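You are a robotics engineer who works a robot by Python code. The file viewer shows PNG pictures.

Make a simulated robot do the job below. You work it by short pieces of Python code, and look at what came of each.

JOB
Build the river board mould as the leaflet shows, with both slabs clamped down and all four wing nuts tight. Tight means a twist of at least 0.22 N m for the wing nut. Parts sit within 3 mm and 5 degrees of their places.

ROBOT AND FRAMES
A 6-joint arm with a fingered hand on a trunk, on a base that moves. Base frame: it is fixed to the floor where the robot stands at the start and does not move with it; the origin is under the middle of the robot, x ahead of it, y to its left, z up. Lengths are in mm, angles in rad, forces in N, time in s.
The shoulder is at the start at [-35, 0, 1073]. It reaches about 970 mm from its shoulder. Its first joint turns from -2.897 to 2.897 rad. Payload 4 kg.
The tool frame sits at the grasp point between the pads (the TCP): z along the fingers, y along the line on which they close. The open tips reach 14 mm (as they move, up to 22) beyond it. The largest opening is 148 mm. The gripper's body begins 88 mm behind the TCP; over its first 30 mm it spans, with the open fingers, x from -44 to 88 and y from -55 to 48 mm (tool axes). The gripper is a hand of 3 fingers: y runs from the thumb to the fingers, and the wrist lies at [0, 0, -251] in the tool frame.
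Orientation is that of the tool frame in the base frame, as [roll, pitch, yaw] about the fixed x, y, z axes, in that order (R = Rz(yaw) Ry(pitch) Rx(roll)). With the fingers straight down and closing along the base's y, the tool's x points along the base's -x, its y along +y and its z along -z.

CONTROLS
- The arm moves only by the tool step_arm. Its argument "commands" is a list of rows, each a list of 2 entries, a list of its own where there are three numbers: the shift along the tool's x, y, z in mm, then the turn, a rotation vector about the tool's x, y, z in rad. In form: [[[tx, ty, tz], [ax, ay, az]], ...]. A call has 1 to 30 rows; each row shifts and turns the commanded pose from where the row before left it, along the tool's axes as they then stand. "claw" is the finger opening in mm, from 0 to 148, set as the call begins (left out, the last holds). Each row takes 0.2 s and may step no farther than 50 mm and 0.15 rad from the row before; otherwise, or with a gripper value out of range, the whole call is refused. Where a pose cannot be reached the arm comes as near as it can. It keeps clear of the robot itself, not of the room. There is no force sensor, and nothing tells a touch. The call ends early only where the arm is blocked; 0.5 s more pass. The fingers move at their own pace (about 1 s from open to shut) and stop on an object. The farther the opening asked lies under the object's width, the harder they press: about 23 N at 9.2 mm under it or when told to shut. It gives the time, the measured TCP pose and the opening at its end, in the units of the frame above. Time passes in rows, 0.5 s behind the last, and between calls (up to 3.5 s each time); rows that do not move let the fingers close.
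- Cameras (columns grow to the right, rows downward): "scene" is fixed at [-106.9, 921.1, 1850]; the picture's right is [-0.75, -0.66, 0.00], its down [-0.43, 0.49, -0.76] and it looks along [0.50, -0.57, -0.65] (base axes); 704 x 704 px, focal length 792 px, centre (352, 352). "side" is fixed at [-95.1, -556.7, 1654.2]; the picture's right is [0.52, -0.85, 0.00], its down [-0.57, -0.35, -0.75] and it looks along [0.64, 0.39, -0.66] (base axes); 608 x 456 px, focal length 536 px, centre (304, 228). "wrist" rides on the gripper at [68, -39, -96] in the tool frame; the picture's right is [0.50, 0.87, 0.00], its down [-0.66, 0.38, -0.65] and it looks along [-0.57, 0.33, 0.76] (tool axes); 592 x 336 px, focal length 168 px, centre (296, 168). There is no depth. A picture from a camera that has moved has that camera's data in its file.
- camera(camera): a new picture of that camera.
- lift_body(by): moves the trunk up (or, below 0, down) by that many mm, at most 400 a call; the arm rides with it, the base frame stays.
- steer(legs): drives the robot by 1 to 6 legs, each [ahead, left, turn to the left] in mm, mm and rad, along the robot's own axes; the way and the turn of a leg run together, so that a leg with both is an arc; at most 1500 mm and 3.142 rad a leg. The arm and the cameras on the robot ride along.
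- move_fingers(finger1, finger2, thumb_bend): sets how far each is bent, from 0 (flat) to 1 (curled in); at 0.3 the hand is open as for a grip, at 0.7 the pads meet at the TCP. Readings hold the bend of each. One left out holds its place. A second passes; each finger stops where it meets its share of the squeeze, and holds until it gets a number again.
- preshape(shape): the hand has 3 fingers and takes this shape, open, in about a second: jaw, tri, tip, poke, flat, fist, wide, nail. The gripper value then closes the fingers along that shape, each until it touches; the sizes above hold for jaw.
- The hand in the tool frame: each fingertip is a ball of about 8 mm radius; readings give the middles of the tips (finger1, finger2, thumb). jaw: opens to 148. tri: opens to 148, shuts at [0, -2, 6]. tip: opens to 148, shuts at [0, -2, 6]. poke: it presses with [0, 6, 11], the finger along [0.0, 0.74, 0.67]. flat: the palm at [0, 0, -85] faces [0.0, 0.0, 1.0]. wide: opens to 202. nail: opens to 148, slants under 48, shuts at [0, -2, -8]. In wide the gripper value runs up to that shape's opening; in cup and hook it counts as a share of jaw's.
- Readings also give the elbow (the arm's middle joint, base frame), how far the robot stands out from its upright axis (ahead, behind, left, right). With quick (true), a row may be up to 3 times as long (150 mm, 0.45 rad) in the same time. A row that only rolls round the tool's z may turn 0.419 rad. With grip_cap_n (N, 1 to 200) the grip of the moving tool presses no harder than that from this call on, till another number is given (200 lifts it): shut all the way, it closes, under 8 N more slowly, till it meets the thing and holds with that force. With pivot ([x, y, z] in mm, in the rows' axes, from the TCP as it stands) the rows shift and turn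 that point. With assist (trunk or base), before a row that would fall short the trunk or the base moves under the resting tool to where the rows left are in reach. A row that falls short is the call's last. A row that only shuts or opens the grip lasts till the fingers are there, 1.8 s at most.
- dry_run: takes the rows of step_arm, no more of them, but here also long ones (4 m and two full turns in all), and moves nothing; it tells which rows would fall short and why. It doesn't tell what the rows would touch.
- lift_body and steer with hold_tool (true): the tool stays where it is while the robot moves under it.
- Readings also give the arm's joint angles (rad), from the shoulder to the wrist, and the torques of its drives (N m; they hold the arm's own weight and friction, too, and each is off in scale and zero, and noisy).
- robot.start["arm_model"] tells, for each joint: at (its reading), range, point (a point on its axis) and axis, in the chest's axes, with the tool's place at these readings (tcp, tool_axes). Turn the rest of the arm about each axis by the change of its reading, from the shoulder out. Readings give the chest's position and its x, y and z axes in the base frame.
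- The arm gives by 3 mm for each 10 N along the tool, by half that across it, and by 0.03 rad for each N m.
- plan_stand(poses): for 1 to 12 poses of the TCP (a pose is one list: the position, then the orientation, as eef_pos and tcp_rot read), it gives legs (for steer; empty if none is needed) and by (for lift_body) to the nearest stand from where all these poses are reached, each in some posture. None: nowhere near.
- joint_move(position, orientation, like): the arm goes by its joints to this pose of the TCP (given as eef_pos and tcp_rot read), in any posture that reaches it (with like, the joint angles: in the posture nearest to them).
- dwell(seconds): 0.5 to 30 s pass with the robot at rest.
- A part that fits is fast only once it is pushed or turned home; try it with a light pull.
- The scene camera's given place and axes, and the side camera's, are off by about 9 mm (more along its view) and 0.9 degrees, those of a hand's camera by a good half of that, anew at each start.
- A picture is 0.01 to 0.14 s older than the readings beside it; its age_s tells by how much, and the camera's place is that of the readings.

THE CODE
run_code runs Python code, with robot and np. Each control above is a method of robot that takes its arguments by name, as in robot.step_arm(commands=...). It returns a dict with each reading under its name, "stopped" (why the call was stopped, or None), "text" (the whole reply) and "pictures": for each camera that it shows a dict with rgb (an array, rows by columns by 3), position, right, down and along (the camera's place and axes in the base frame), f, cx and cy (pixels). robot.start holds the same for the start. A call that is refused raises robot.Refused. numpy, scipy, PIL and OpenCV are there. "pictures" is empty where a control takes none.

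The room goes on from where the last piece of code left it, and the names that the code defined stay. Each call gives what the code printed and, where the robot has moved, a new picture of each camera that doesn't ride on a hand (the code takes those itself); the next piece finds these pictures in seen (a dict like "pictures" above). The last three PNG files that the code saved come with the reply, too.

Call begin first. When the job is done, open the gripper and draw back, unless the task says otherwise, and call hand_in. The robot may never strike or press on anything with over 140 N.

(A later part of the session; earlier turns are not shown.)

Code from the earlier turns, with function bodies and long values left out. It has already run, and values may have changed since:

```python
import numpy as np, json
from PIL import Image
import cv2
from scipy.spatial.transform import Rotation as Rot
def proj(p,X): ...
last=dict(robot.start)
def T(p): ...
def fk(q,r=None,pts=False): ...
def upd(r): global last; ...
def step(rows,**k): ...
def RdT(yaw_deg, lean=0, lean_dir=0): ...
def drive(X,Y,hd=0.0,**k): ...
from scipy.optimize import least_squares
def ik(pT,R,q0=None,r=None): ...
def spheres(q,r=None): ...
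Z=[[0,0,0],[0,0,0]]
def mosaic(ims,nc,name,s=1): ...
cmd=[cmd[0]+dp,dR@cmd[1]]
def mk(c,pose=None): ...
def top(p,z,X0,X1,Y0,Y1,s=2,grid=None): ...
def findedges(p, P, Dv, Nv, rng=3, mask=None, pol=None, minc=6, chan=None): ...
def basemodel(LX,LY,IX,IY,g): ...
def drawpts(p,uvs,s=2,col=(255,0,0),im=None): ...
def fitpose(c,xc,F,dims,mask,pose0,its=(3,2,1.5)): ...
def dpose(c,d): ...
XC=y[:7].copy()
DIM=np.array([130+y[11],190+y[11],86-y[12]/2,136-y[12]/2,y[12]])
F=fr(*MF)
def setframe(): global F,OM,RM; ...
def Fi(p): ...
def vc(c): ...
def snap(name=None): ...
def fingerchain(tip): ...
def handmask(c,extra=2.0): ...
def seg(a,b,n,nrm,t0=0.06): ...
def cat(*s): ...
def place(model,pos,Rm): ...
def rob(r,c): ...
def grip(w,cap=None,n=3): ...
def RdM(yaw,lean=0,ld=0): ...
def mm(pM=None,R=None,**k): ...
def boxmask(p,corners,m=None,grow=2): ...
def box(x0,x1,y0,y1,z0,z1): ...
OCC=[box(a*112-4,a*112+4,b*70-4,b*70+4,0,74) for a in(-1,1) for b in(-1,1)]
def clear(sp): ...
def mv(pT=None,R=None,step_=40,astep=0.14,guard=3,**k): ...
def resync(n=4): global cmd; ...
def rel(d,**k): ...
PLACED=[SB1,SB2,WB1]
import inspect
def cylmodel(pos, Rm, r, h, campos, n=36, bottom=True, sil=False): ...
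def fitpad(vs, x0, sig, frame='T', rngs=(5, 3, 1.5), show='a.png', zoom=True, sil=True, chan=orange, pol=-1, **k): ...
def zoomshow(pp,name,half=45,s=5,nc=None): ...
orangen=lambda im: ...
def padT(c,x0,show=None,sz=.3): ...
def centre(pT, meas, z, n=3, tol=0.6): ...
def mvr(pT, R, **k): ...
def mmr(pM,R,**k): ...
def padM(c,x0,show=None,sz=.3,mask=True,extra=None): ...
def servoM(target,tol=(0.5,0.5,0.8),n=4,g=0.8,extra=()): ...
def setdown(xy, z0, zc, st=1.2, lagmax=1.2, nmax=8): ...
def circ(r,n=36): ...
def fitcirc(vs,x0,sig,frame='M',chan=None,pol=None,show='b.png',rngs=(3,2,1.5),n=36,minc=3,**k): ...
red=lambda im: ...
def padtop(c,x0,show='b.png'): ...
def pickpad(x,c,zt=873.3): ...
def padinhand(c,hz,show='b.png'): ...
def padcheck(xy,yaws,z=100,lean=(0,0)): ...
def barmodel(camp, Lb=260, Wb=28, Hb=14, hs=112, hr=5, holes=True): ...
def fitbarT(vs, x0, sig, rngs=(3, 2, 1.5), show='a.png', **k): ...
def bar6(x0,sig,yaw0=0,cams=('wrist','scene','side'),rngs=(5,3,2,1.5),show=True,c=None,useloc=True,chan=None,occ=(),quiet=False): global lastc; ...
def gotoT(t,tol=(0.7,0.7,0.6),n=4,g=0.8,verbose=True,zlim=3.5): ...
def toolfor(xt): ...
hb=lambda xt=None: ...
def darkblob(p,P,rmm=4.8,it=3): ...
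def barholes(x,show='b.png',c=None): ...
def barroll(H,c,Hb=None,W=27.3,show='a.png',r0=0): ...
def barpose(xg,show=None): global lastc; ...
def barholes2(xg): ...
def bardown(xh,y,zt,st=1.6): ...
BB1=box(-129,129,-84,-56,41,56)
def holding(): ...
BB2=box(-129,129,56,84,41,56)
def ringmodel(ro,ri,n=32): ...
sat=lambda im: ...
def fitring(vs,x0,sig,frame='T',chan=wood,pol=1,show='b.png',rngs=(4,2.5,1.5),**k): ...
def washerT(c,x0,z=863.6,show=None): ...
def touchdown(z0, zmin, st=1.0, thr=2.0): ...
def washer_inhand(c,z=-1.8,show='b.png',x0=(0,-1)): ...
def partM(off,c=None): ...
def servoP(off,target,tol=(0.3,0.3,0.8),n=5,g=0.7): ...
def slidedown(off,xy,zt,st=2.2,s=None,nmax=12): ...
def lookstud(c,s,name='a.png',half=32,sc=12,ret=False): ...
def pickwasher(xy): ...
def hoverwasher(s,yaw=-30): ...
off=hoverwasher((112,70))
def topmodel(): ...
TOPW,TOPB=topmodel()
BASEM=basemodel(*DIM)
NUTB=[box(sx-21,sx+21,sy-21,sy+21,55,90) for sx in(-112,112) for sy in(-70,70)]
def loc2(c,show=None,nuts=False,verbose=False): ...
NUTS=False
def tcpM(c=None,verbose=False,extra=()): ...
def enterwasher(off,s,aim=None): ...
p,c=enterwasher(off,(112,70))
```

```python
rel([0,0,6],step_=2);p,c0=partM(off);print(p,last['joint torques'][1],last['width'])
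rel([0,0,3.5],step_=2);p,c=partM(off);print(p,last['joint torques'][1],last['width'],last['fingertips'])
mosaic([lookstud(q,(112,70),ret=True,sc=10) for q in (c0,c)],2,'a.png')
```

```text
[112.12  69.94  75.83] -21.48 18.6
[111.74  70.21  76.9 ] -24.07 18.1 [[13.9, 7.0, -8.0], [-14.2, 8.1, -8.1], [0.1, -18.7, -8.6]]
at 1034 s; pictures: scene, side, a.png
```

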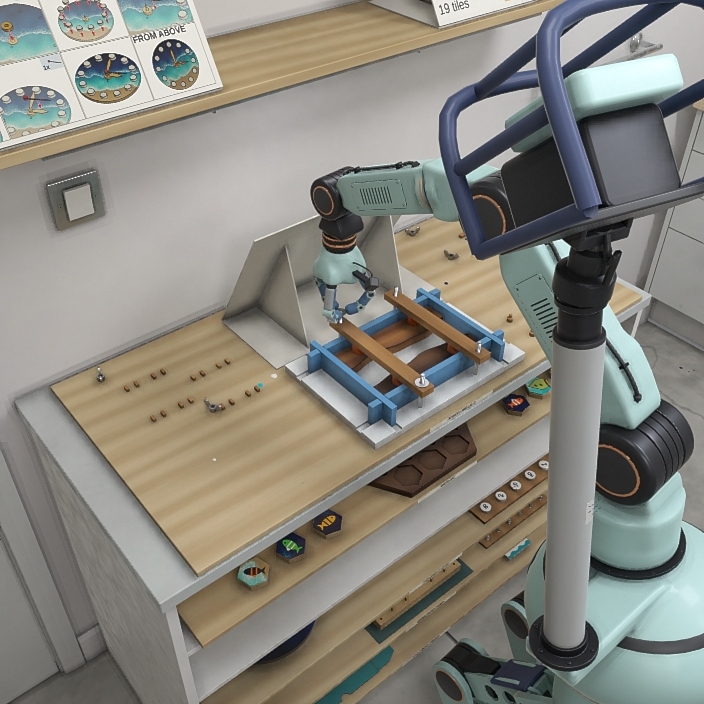

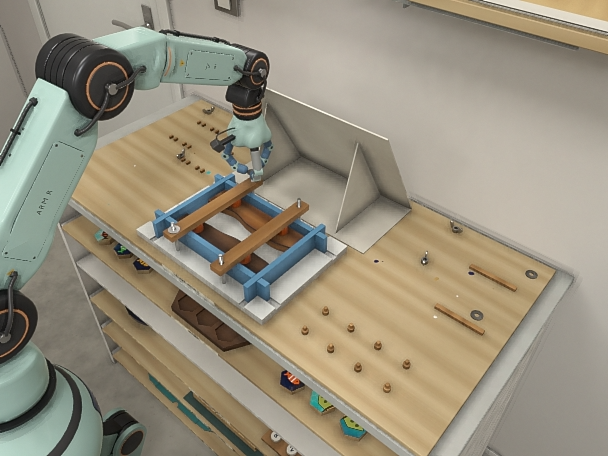

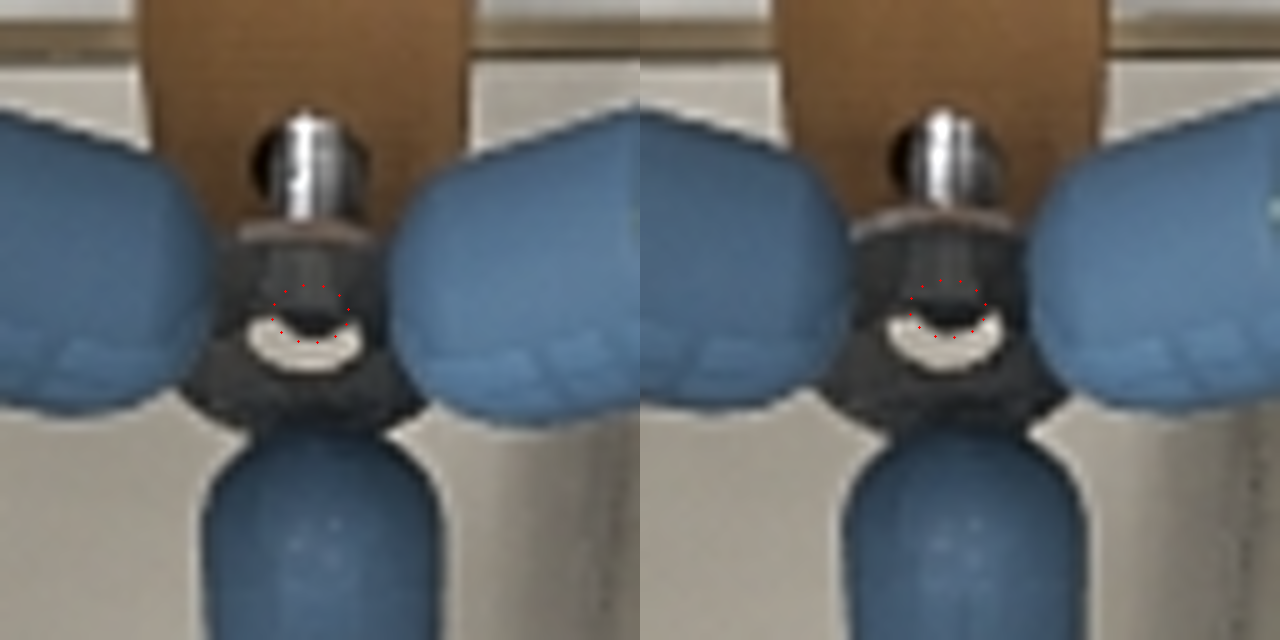

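```python
def enterwasher(off,s,aim=None,zend=73.2):
    aim=np.array(aim if aim is not None else s,float);p,c=partM(off);ims=[];tq=[last['joint torques'][1]]
    for i in range(8):
        e=np.clip((aim-p[:2])*.5,-.5,.5);rel([e[0],e[1],-1.2],step_=2);p,c=partM(off);dt=last['joint torques'][1]-np.mean(tq);print('  part',p,'dtq',round(dt,1),last['width']);ims.append(lookstud(c,s,ret=True,sc=6))
        if i<1: tq.append(last['joint torques'][1])
        if p[2]<zend or dt>2.4: break
    mosaic(ims,3,'a.png');return p,c,dt>2.4
rel([0,0,2],step_=2);p,c=servoP(off,[109.7,70.0,78.6],tol=(.4,.4,.8),n=3)
p,c,blocked=enterwasher(off,(112,70),aim=(109.8,70.0))
```

```text
part [111.83  70.04  79.08] vis-read [-0.8, 1.7, 0.5] tq -24.22 -10.65
  part [109.46  70.85  78.83] vis-read [-0.3, 0.5, -0.0] tq -24.13 -10.15
  part [109.72  70.67  78.98] vis-read [-0.3, 0.4, 0.1] tq -23.74 -10.99
  part [110.4   70.26  78.83] vis-read [-0.8, 0.1, -0.1] tq -23.76 -10.67
  part [109.85  69.39  77.79] dtq 0.5 17.6
  part [110.02  69.41  76.84] dtq -0.2 17.4
  part [109.32  70.22  75.74] dtq -0.7 17.5
  part [110.19  69.92  74.44] dtq -0.8 17.7
  part [110.24  69.78  73.57] dtq -0.2 17.7
  part [110.2   69.72  72.36] dtq -0.1 18.0
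at 1038 s; pictures: scene, side, a.png
```

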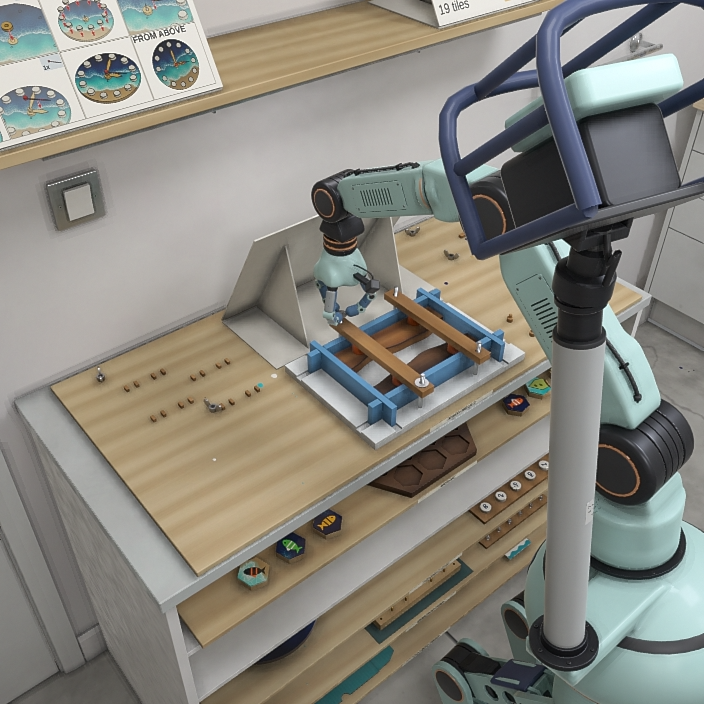

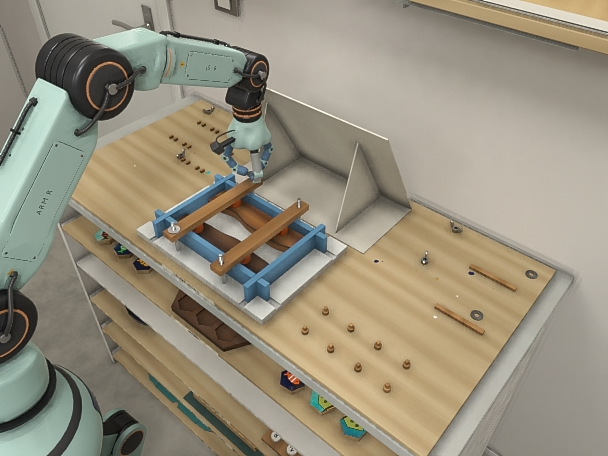

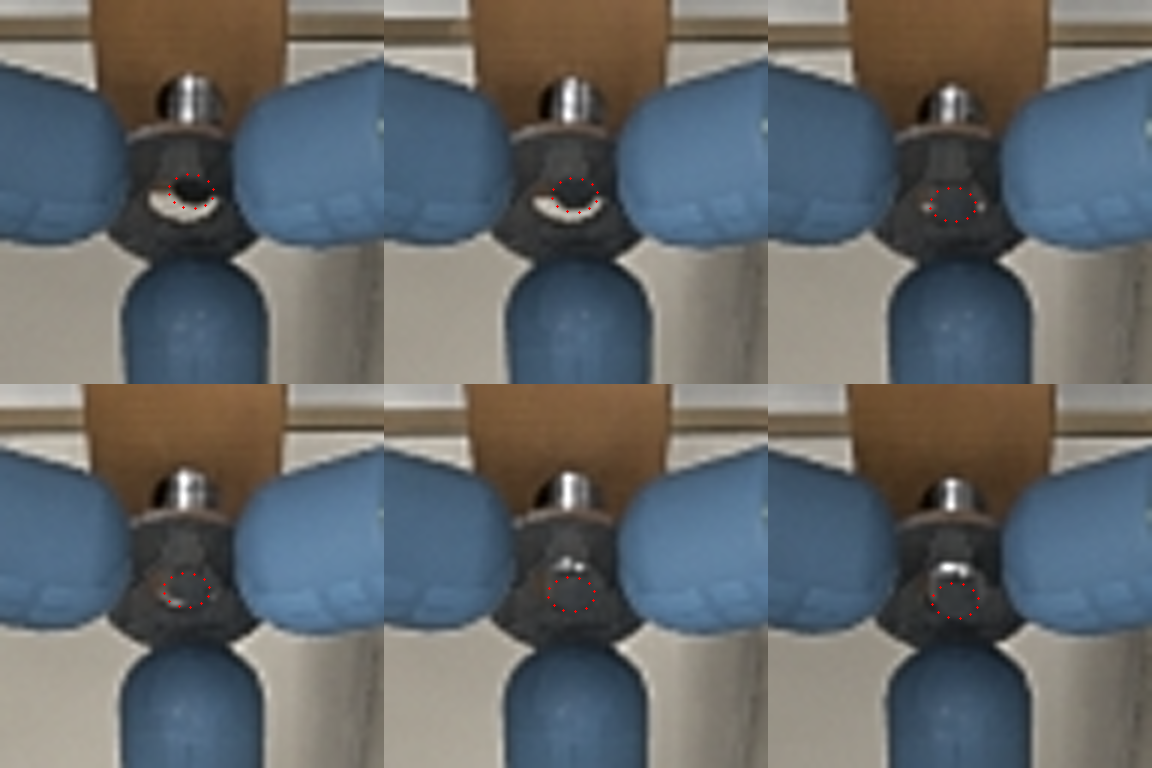

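```python
p,c,ims=slidedown(off,[110.2,69.9],57.3,s=(112,70))
mosaic(ims,4,'b.png')
grip(32,n=3);rel([0,0,30],step_=8);p,c=tcpM();lookstud(c,(112,70),half=50,sc=8)
```

```text
part [109.54  69.91  70.11] dtq -1.0 18.0
  part [109.41  69.93  68.36] dtq -0.2 18.0
  part [109.42  69.91  66.06] dtq -0.5 18.0
  part [110.58  70.3   64.01] dtq -1.0 18.0
  part [109.94  69.82  60.97] dtq -0.3 18.0
  part [110.06  70.03  59.53] dtq -0.1 18.0
  part [110.16  69.98  57.26] dtq -0.4 18.0
grip 30.2 [[21.1, 11.0, -7.6], [-21.1, 12.1, -8.0], [-0.3, -24.4, -7.8]]
at 1045 s; pictures: scene, side, b.png, a.png
```

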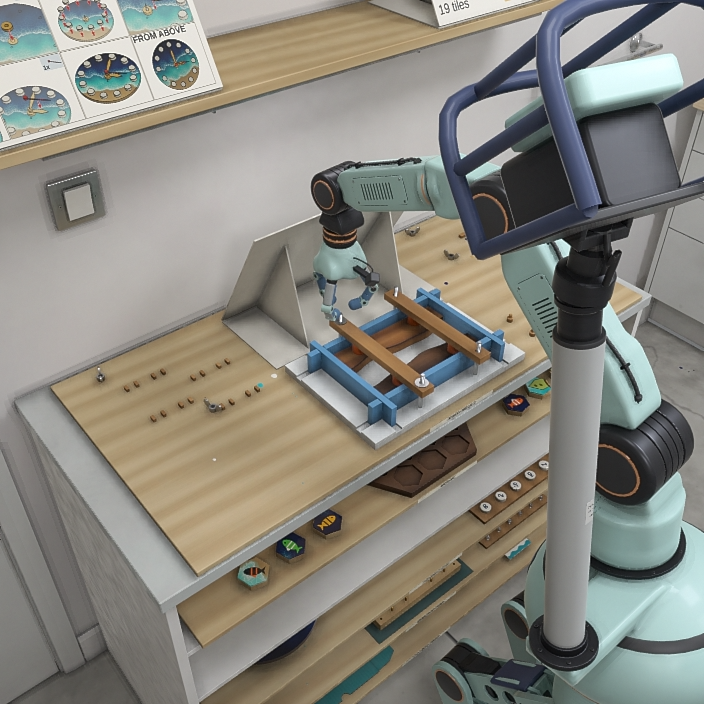

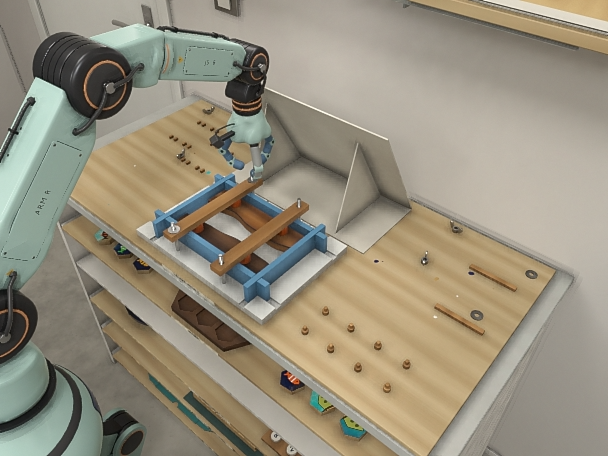

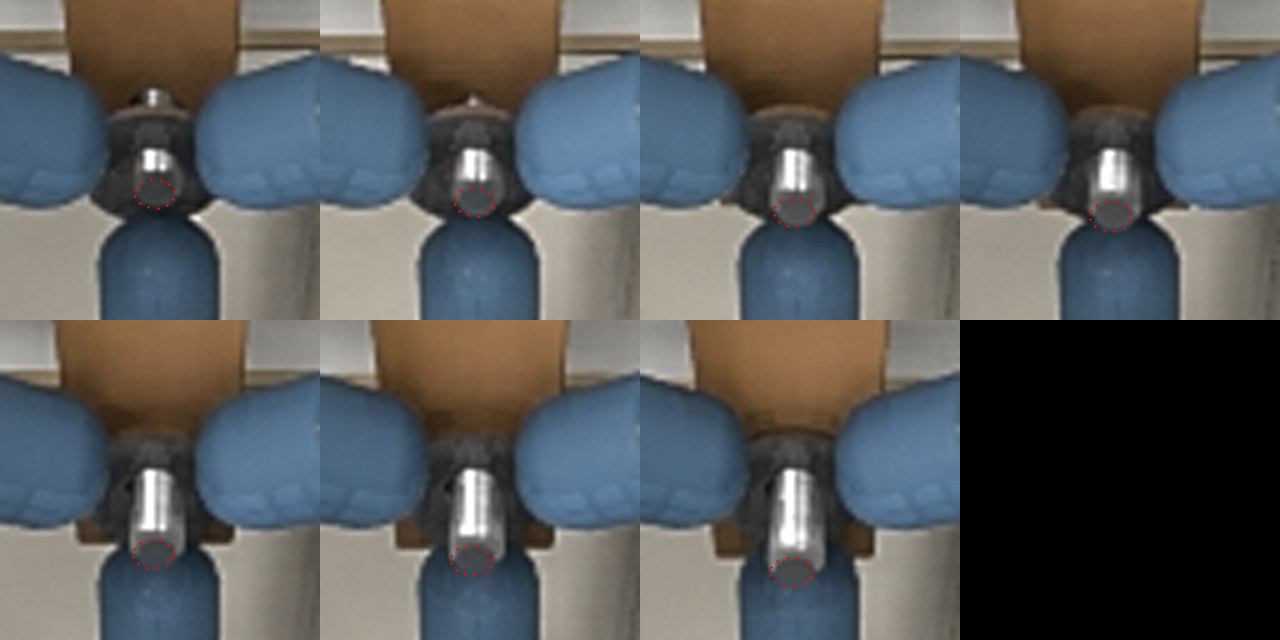

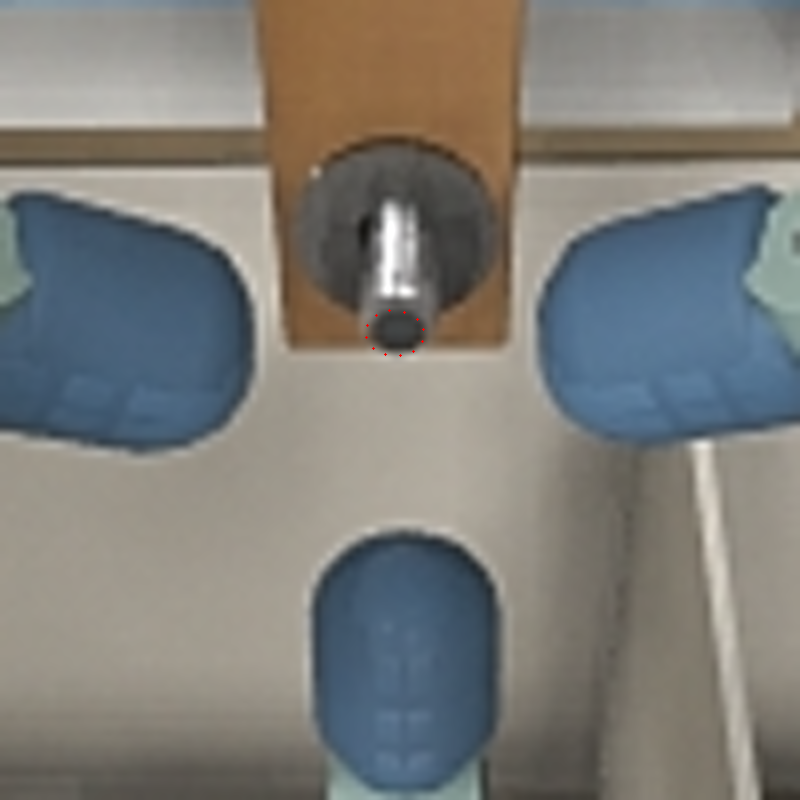

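```python
rel([-20,0,30]);mm([-30,0,180],RdM(-30),quiet=True)
drive(116,-360);resync();print(T(last['chest position']),T(fk(last['joint angles'],None,True)[2][1]))
RV=[]
for pos,R in (([700,-392,930],RdT(-30)),([740,-392,925],RdT(-120)),([770,-380,925],RdT(-200,8,0)),([770,-280,925],RdT(-200,10,0))):
    mvr(pos,R,quiet=True,claw=100);c=snap();RV.append(c)
mosaic([c['rgb'] for c in RV],2,'a.png',1.25)
mosaic([top(vc(c),863,650,950,-490,-190,s=2.4,grid=25) for c in RV],2,'b.png')
```

```text
base [111.169, -346.751, 0.015] None
t 1051.4 T [ 529.4 -370.9 1058.9] z-axis [0.001, 0.002, -1.0] yaw -29.2 w 30.2 q [0.079, 0.045, 0.0, 1.733, 0.017, 1.183, -1.126] stopped None
resync [ 0.82 -0.61 -0.79 -0.54  1.4  -2.06] [0.49 0.58 0.53 0.93 0.96 2.38]
[  46.17 -347.74 1053.4 ] [  75.68 -347.22 1048.03]
at 1063 s; pictures: scene, side, a.png, b.png
```

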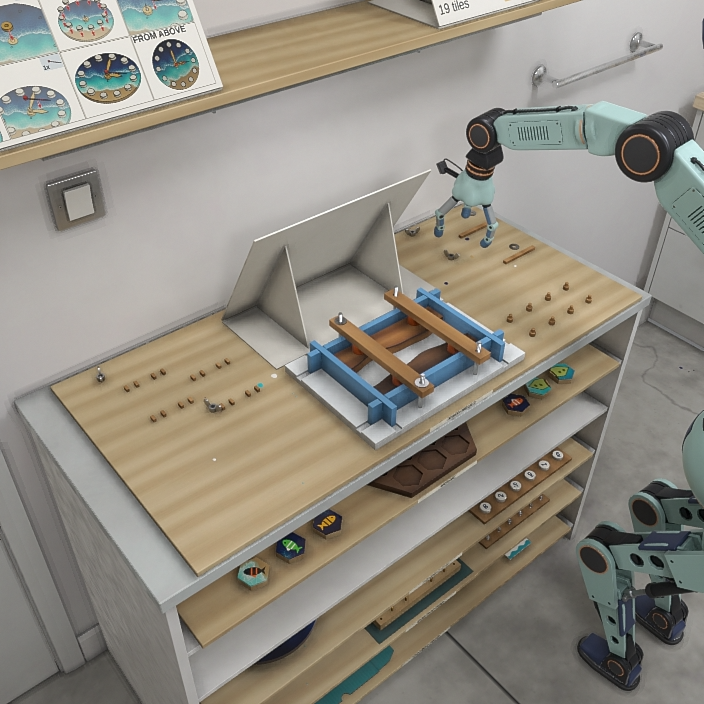

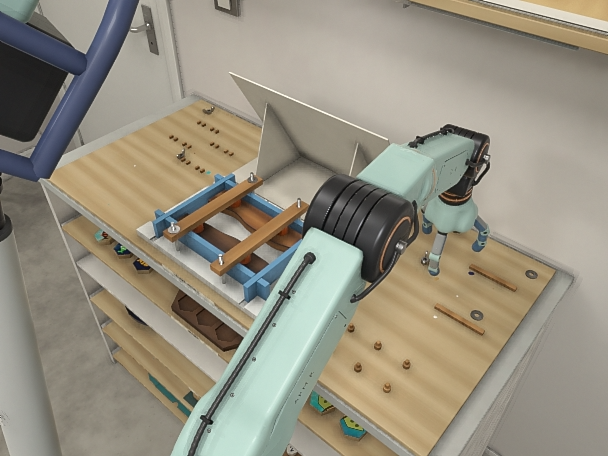

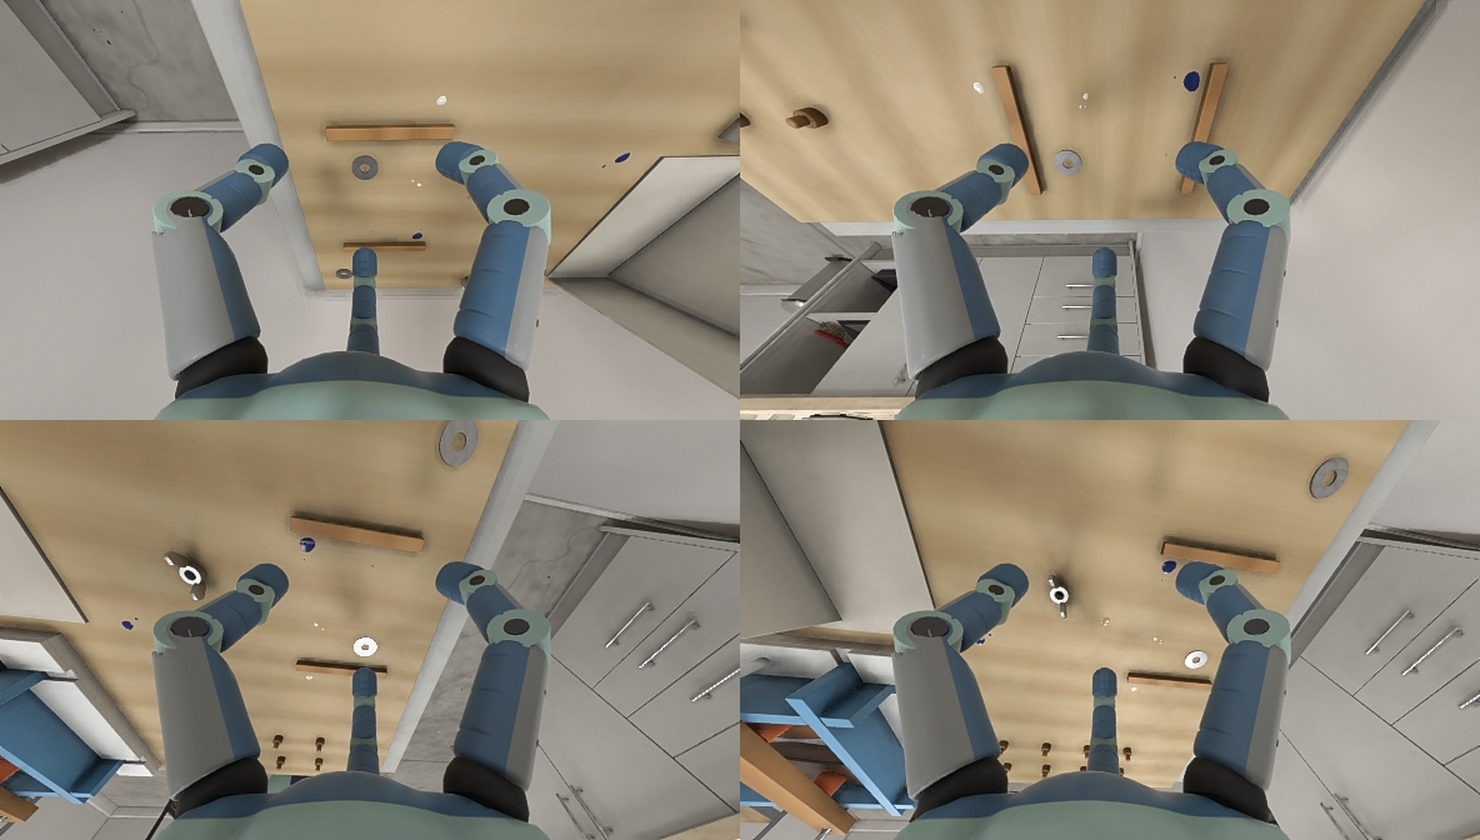

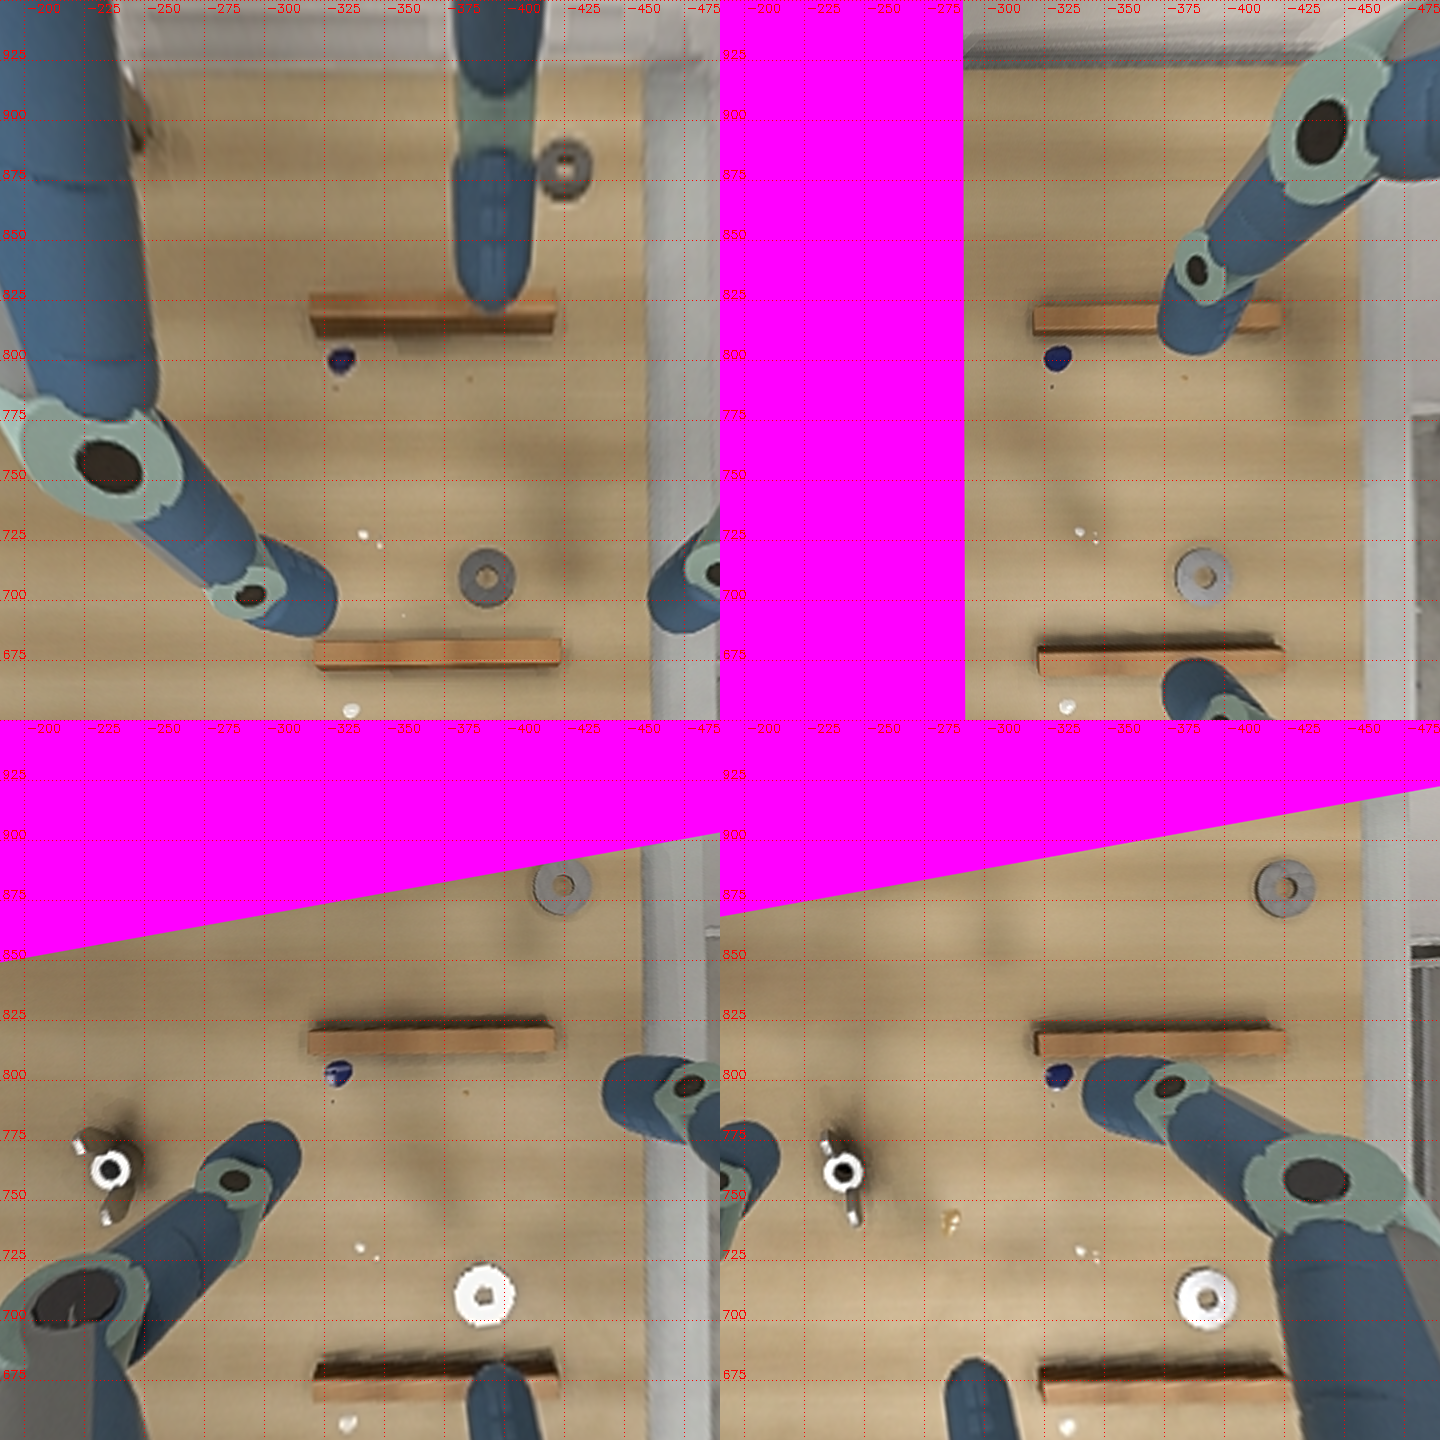

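```python
mvr([720,-380,940],RdT(-30),quiet=True)
upd(robot.preshape(shape='jaw'));mv([709.3,-393,900],quiet=True,claw=60)
c,x,e=centre([709.3,-393],washerT,895,tol=0.8,n=2)
grip(2,cap=10,n=6)
mv(T(cmd[0])+[0,0,e[2]-12],quiet=True,step_=4)
c=touchdown(883,872,thr=2.6)
mv(T(cmd[0])+[30,4,0],step_=3,quiet=True);print(last['joint torques'][1])
mv(T(cmd[0])+[0,0,22],step_=6,quiet=True);grip(60,n=4);c=snap('a.png')
for lean in (15,20,25,30):
    q,e=ik([880,-425,876],RdT(-90,lean,-5));print(lean,round(e,1),np.round(q,2),clear(spheres(q)))
```

```text
offset [-0.91 -0.49 -5.25]
  offset [ 0.19  0.46 -2.11]
grip 0.0 [[4.7, 2.9, 5.5], [-6.1, 2.8, 6.5], [0.2, -7.3, 5.7]] 
  cmd 881.7 at [ 707.56 -393.46  881.74] dtq -0.1 [5.5, 6.5, 5.7]
  cmd 880.7 at [ 708.16 -392.76  881.1 ] dtq 0.4 [5.5, 6.5, 5.7]
  cmd 879.7 at [ 708.53 -393.07  880.26] dtq 0.1 [5.5, 6.5, 5.7]
  cmd 878.7 at [ 708.43 -393.09  880.26] dtq -0.5 [5.5, 6.5, 5.7]
  cmd 877.7 at [ 708.48 -392.98  879.78] dtq 2.4 [5.5, 6.5, 5.7]
  cmd 876.7 at [ 708.78 -392.27  880.11] dtq 4.1 [5.5, 6.5, 5.7]
-28.5
grip 59.7 [[33.1, 18.9, 6.2], [-32.6, 18.0, 5.8], [0.0, -38.0, 5.8]] 
15 17.3 [ 0.12  1.2   0.    0.21  0.02  1.25 -0.1 ] {'card': (197, 'cam'), 'wall': (39, 'hand-55'), 'shelf': (195, 'hand-251')}
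20 0.8 [ 0.12  1.2   0.    0.21  0.03  1.2  -0.1 ] {'card': (197, 'cam'), 'wall': (29, 'hand-55'), 'shelf': (198, 'hand-251')}
25 0.0 [ 0.12  0.99  0.    0.68  0.03  0.86 -0.11] {'card': (198, 'cam'), 'wall': (33, 'hand-55'), 'shelf': (187, 'fore')}
30 0.0 [ 0.12  0.91  0.    0.88  0.04  0.66 -0.12] {'card': (199, 'cam'), 'wall': (37, 'hand-55'), 'shelf': (186, 'fore')}
at 1084 s; pictures: scene, side, a.png
```

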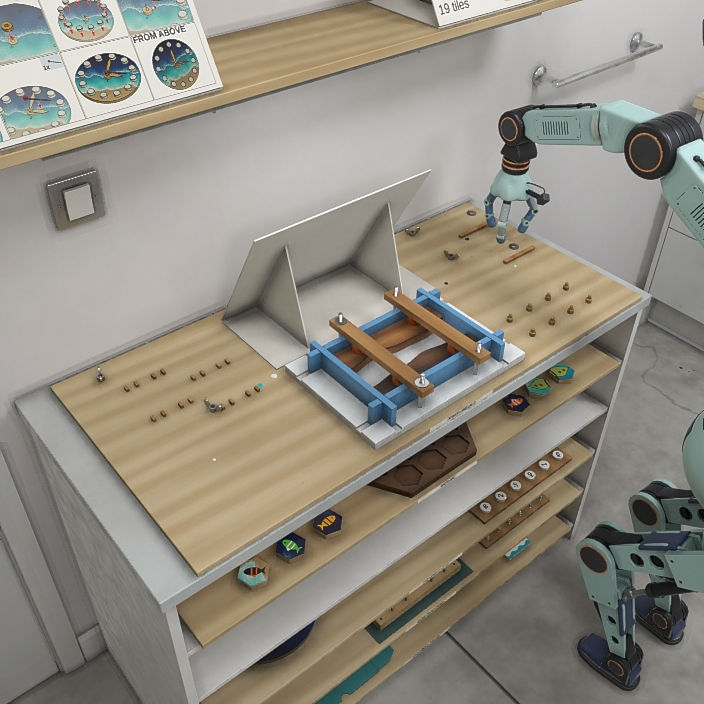

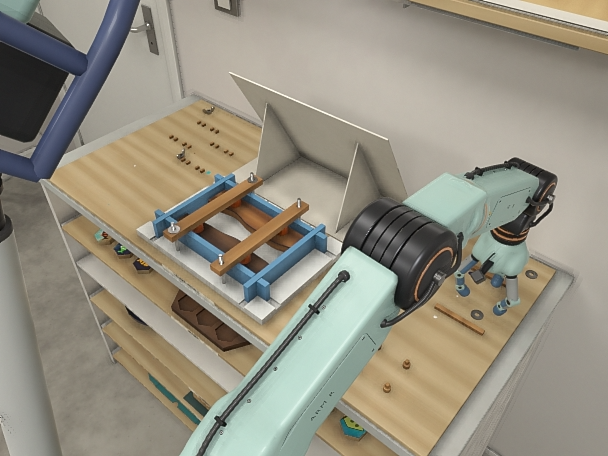

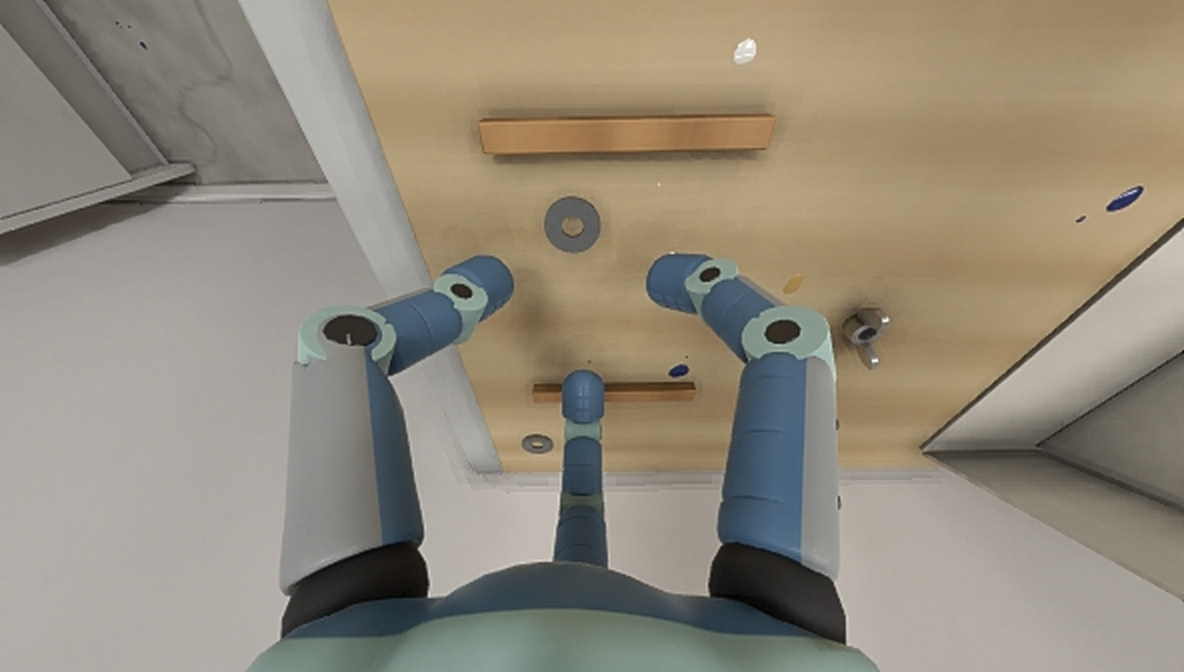

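```python
mv([712,-393,905],quiet=True);upd(robot.preshape(shape='nail'));grip(27,n=7)
mv([712.5,-393,884],quiet=True,step_=8)
c=snap();x=washerT(c,[709.3,-393],show='b.png');print(x,T(c['m'][0]))
im=top(vc(c),870,650,760,-450,-310,s=6,grid=10)
for tip in last['fingertips']:
    for q,rad in zip(fingerchain(tip)[:2],(8,9.5)):
        w_=T(c['m'][0]+c['m'][1]@q);cv2.circle(im,(int((-310-w_[1])*6),int((760-w_[0])*6)),int(rad*6),(0,255,0),1)
Image.fromarray(im).save('a.png')
```

```text
grip 26.9 [[19.9, 10.9, -7.7], [-19.5, 10.8, -8.1], [-0.2, -21.5, -7.9]] 
[ 708.69 -391.95  863.6    12.39    4.72] [ 711.21 -392.08  885.91]
at 1091 s; pictures: scene, side, b.png, a.png
```

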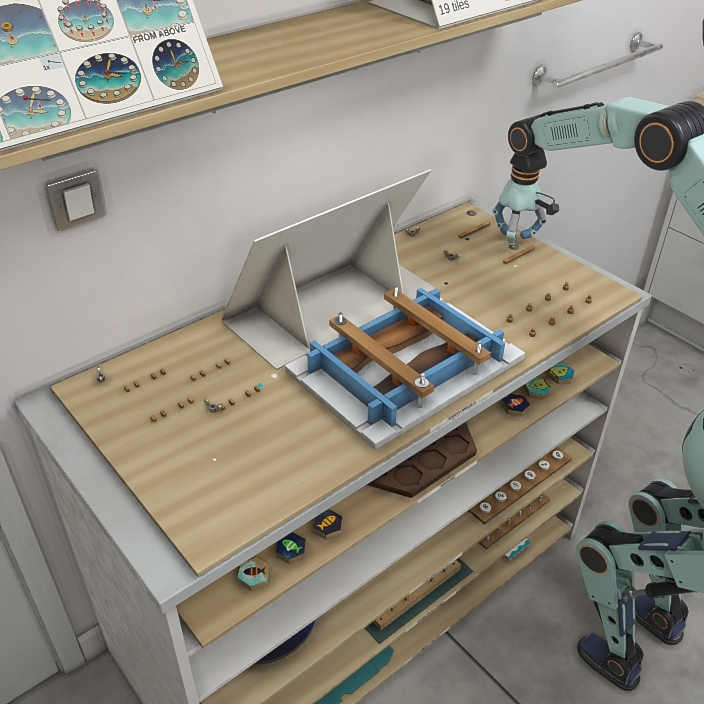

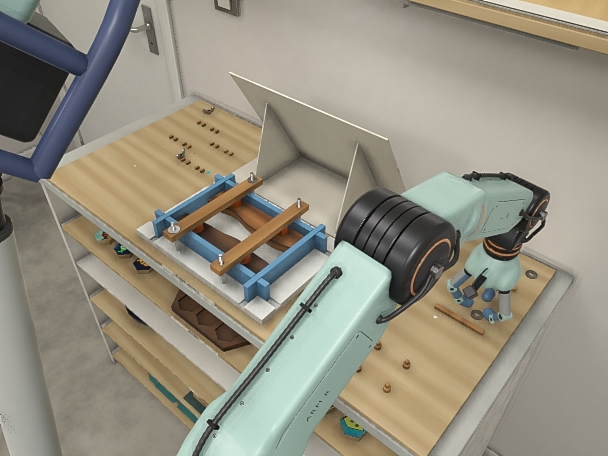

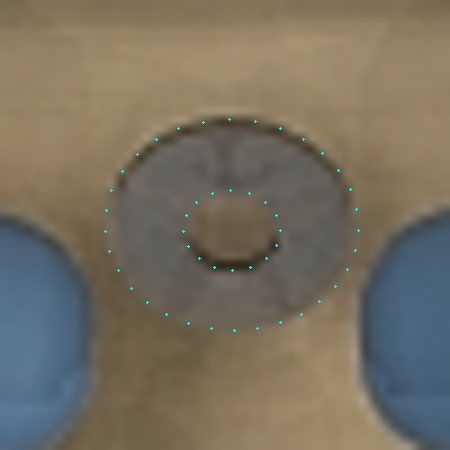

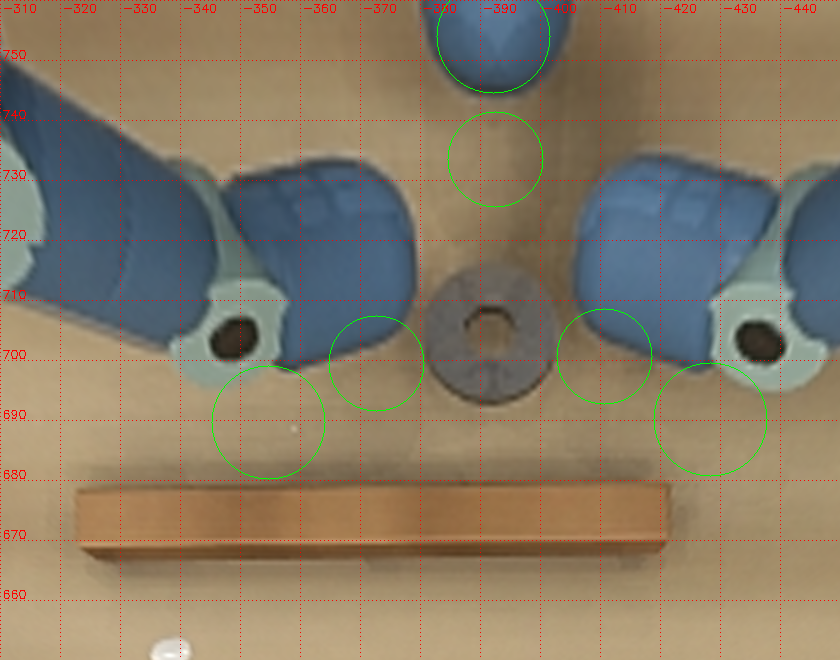

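```python
mv(T(cmd[0])+[1,0,-16],step_=4,quiet=True)
c=touchdown(868,856,thr=2.0);x=washerT(c,x,z=T(c['m'][0])[2]+2);print('off centre',x[:2]-T(c['m'][0])[:2])
assert T(c['m'][0])[2]<864.6
r=step([Z],claw=0,grip_cap_n=5);r=step([Z]*3);c0=snap()
mv(T(cmd[0])+[0,0,16],step_=8,quiet=True);c=snap();print(last['width'],last['fingertips'])
w0=washer_inhand(c0,z=-1.3,show='a.png');w1=washer_inhand(c,z=-1.3,show='b.png')
```

```text
cmd 867.0 at [ 713.2  -392.14  867.78] dtq 0.5 [-7.7, -8.1, -7.9]
  cmd 866.0 at [ 712.9  -391.88  867.02] dtq 0.2 [-7.7, -8.1, -7.9]
  cmd 865.0 at [ 712.75 -392.37  866.29] dtq -0.5 [-7.7, -8.1, -7.9]
  cmd 864.0 at [ 713.   -392.47  864.53] dtq 0.4 [-7.7, -8.1, -7.9]
  cmd 863.0 at [ 714.41 -392.69  863.2 ] dtq 0.2 [-7.7, -8.1, -7.9]
  cmd 862.0 at [ 713.91 -392.7   863.16] dtq 0.2 [-7.7, -8.1, -7.9]
  cmd 861.0 at [ 714.42 -393.02  861.56] dtq 0.2 [-7.7, -8.1, -7.9]
  cmd 860.0 at [ 714.45 -393.01  861.28] dtq 1.6 [-7.7, -8.1, -7.9]
  cmd 859.0 at [ 713.01 -393.52  861.15] dtq 3.9 [-9.5, -8.3, -9.0]
off centre [-3.93  0.79]
16.4 [[16.2, 9.8, -7.7], [-13.2, 6.9, -7.6], [0.4, -16.7, -8.5]]
fit [ 2.99 -0.63 -1.3  12.4   3.72] sd [0.05 0.06 0.02 0.05 0.05] n [43] med 0.15
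fit [ 2.37 -0.7  -1.3  12.02  3.83] sd [0.07 0.1  0.02 0.06 0.08] n [35] med 0.194
at 1100 s; pictures: scene, side, a.png, b.png
```

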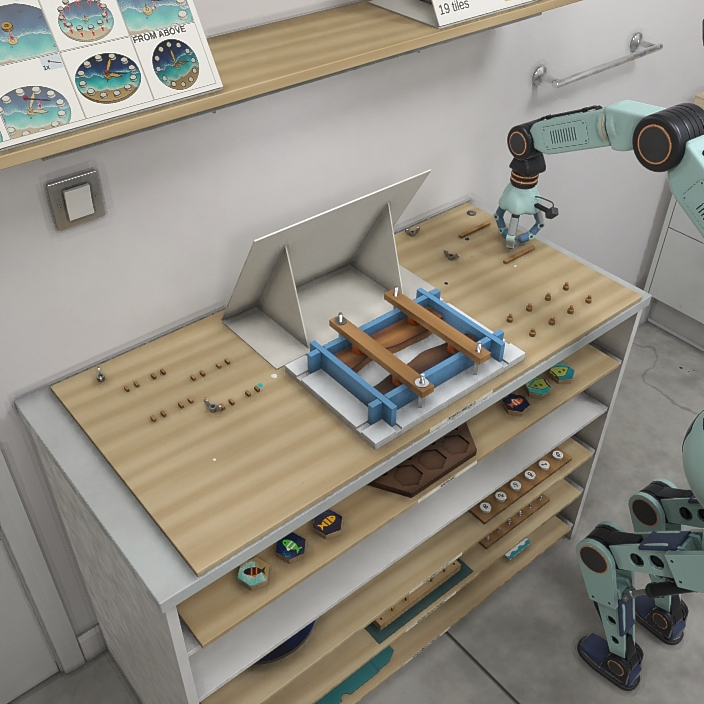

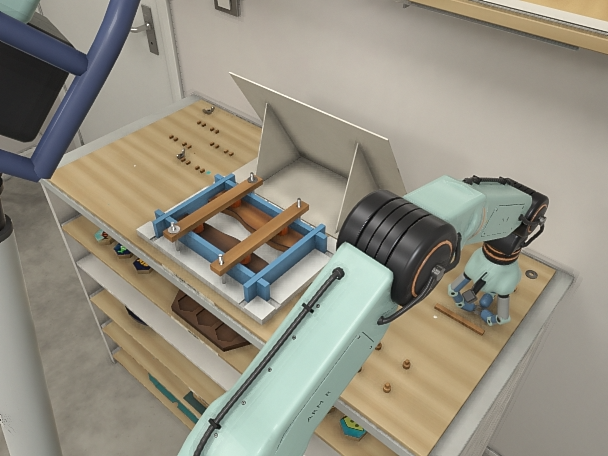

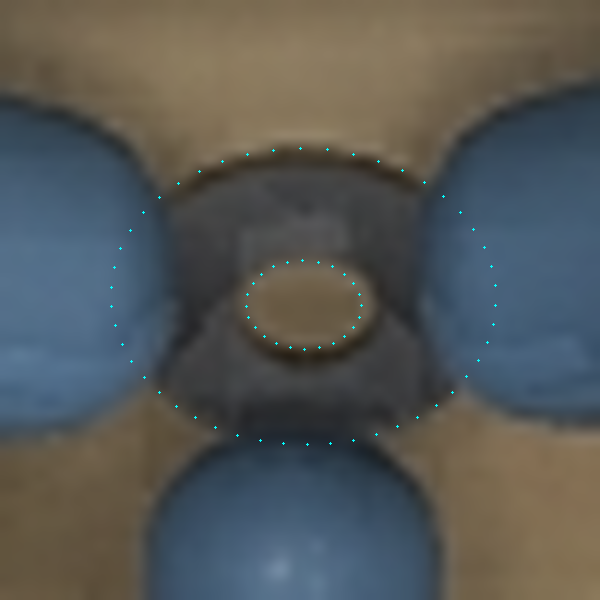

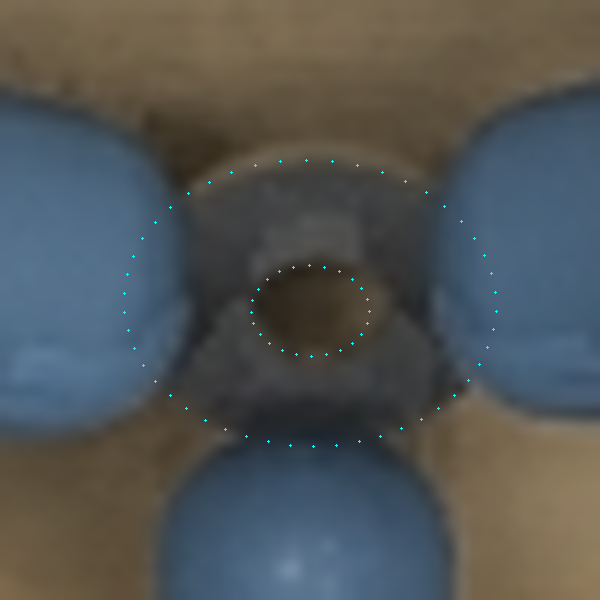

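```python
def tipcentre():
    t=np.array(last['fingertips'])[:,:2];U=np.array([[.866,.5],[-.866,.5],[0,-1]]);r=np.sum(t*U,1);return np.linalg.lstsq(U,r-r.mean(),rcond=None)[0]
CD=np.array([0.888,-0.46]);CL=np.array([0.46,0.888])
def hoverwasher(s,x0,yaw=-30):
    mm([s[0],s[1],115],RdM(yaw),quiet=True,step_=25);mm([s[0]+1,s[1],88],step_=10,quiet=True)
    p,c=tcpM();wi=washer_inhand(c,z=-1.3,show='b.png',x0=x0);e=tipcentre()
    al=0.5*(e@CD-0.5)+0.5*(wi[:2]@CD-0.6);zmid=-1.3+(wi[:2]@CD-al)/0.86;xy=al*CD+(wi[:2]@CL)*CL;off=[xy[0],xy[1],zmid+1];print('tips',e,'image',wi,'off',off)
    p,c=servoP(off,[s[0],s[1],78],tol=(.4,.4,.8),n=4);lookstud(c,s);return off
mv([700,-380,930],step_=12,quiet=True);mv([600,-280,1000],step_=25,quiet=True)
off=hoverwasher((-112,-70),w1[:2])
```

```text
fit [ 2.39 -0.81 -1.3  12.16  4.37] sd [0.05 0.05 0.02 0.05 0.04] n [42] med 0.064
tips [ 2.03 -0.4 ] image [ 2.39 -0.81 -1.3 ] off [np.float64(1.6750297867245063), np.float64(-0.44074289809072553), np.float64(0.6368776232964868)]
  part [-112.93  -70.38   89.59] vis-read [-0.1, -0.5, -0.0] tq -18.95 -9.81
  part [-112.18  -69.71   77.41] vis-read [-0.1, 0.5, -0.4] tq -19.3 -9.09
at 1108 s; pictures: scene, side, b.png, a.png
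```

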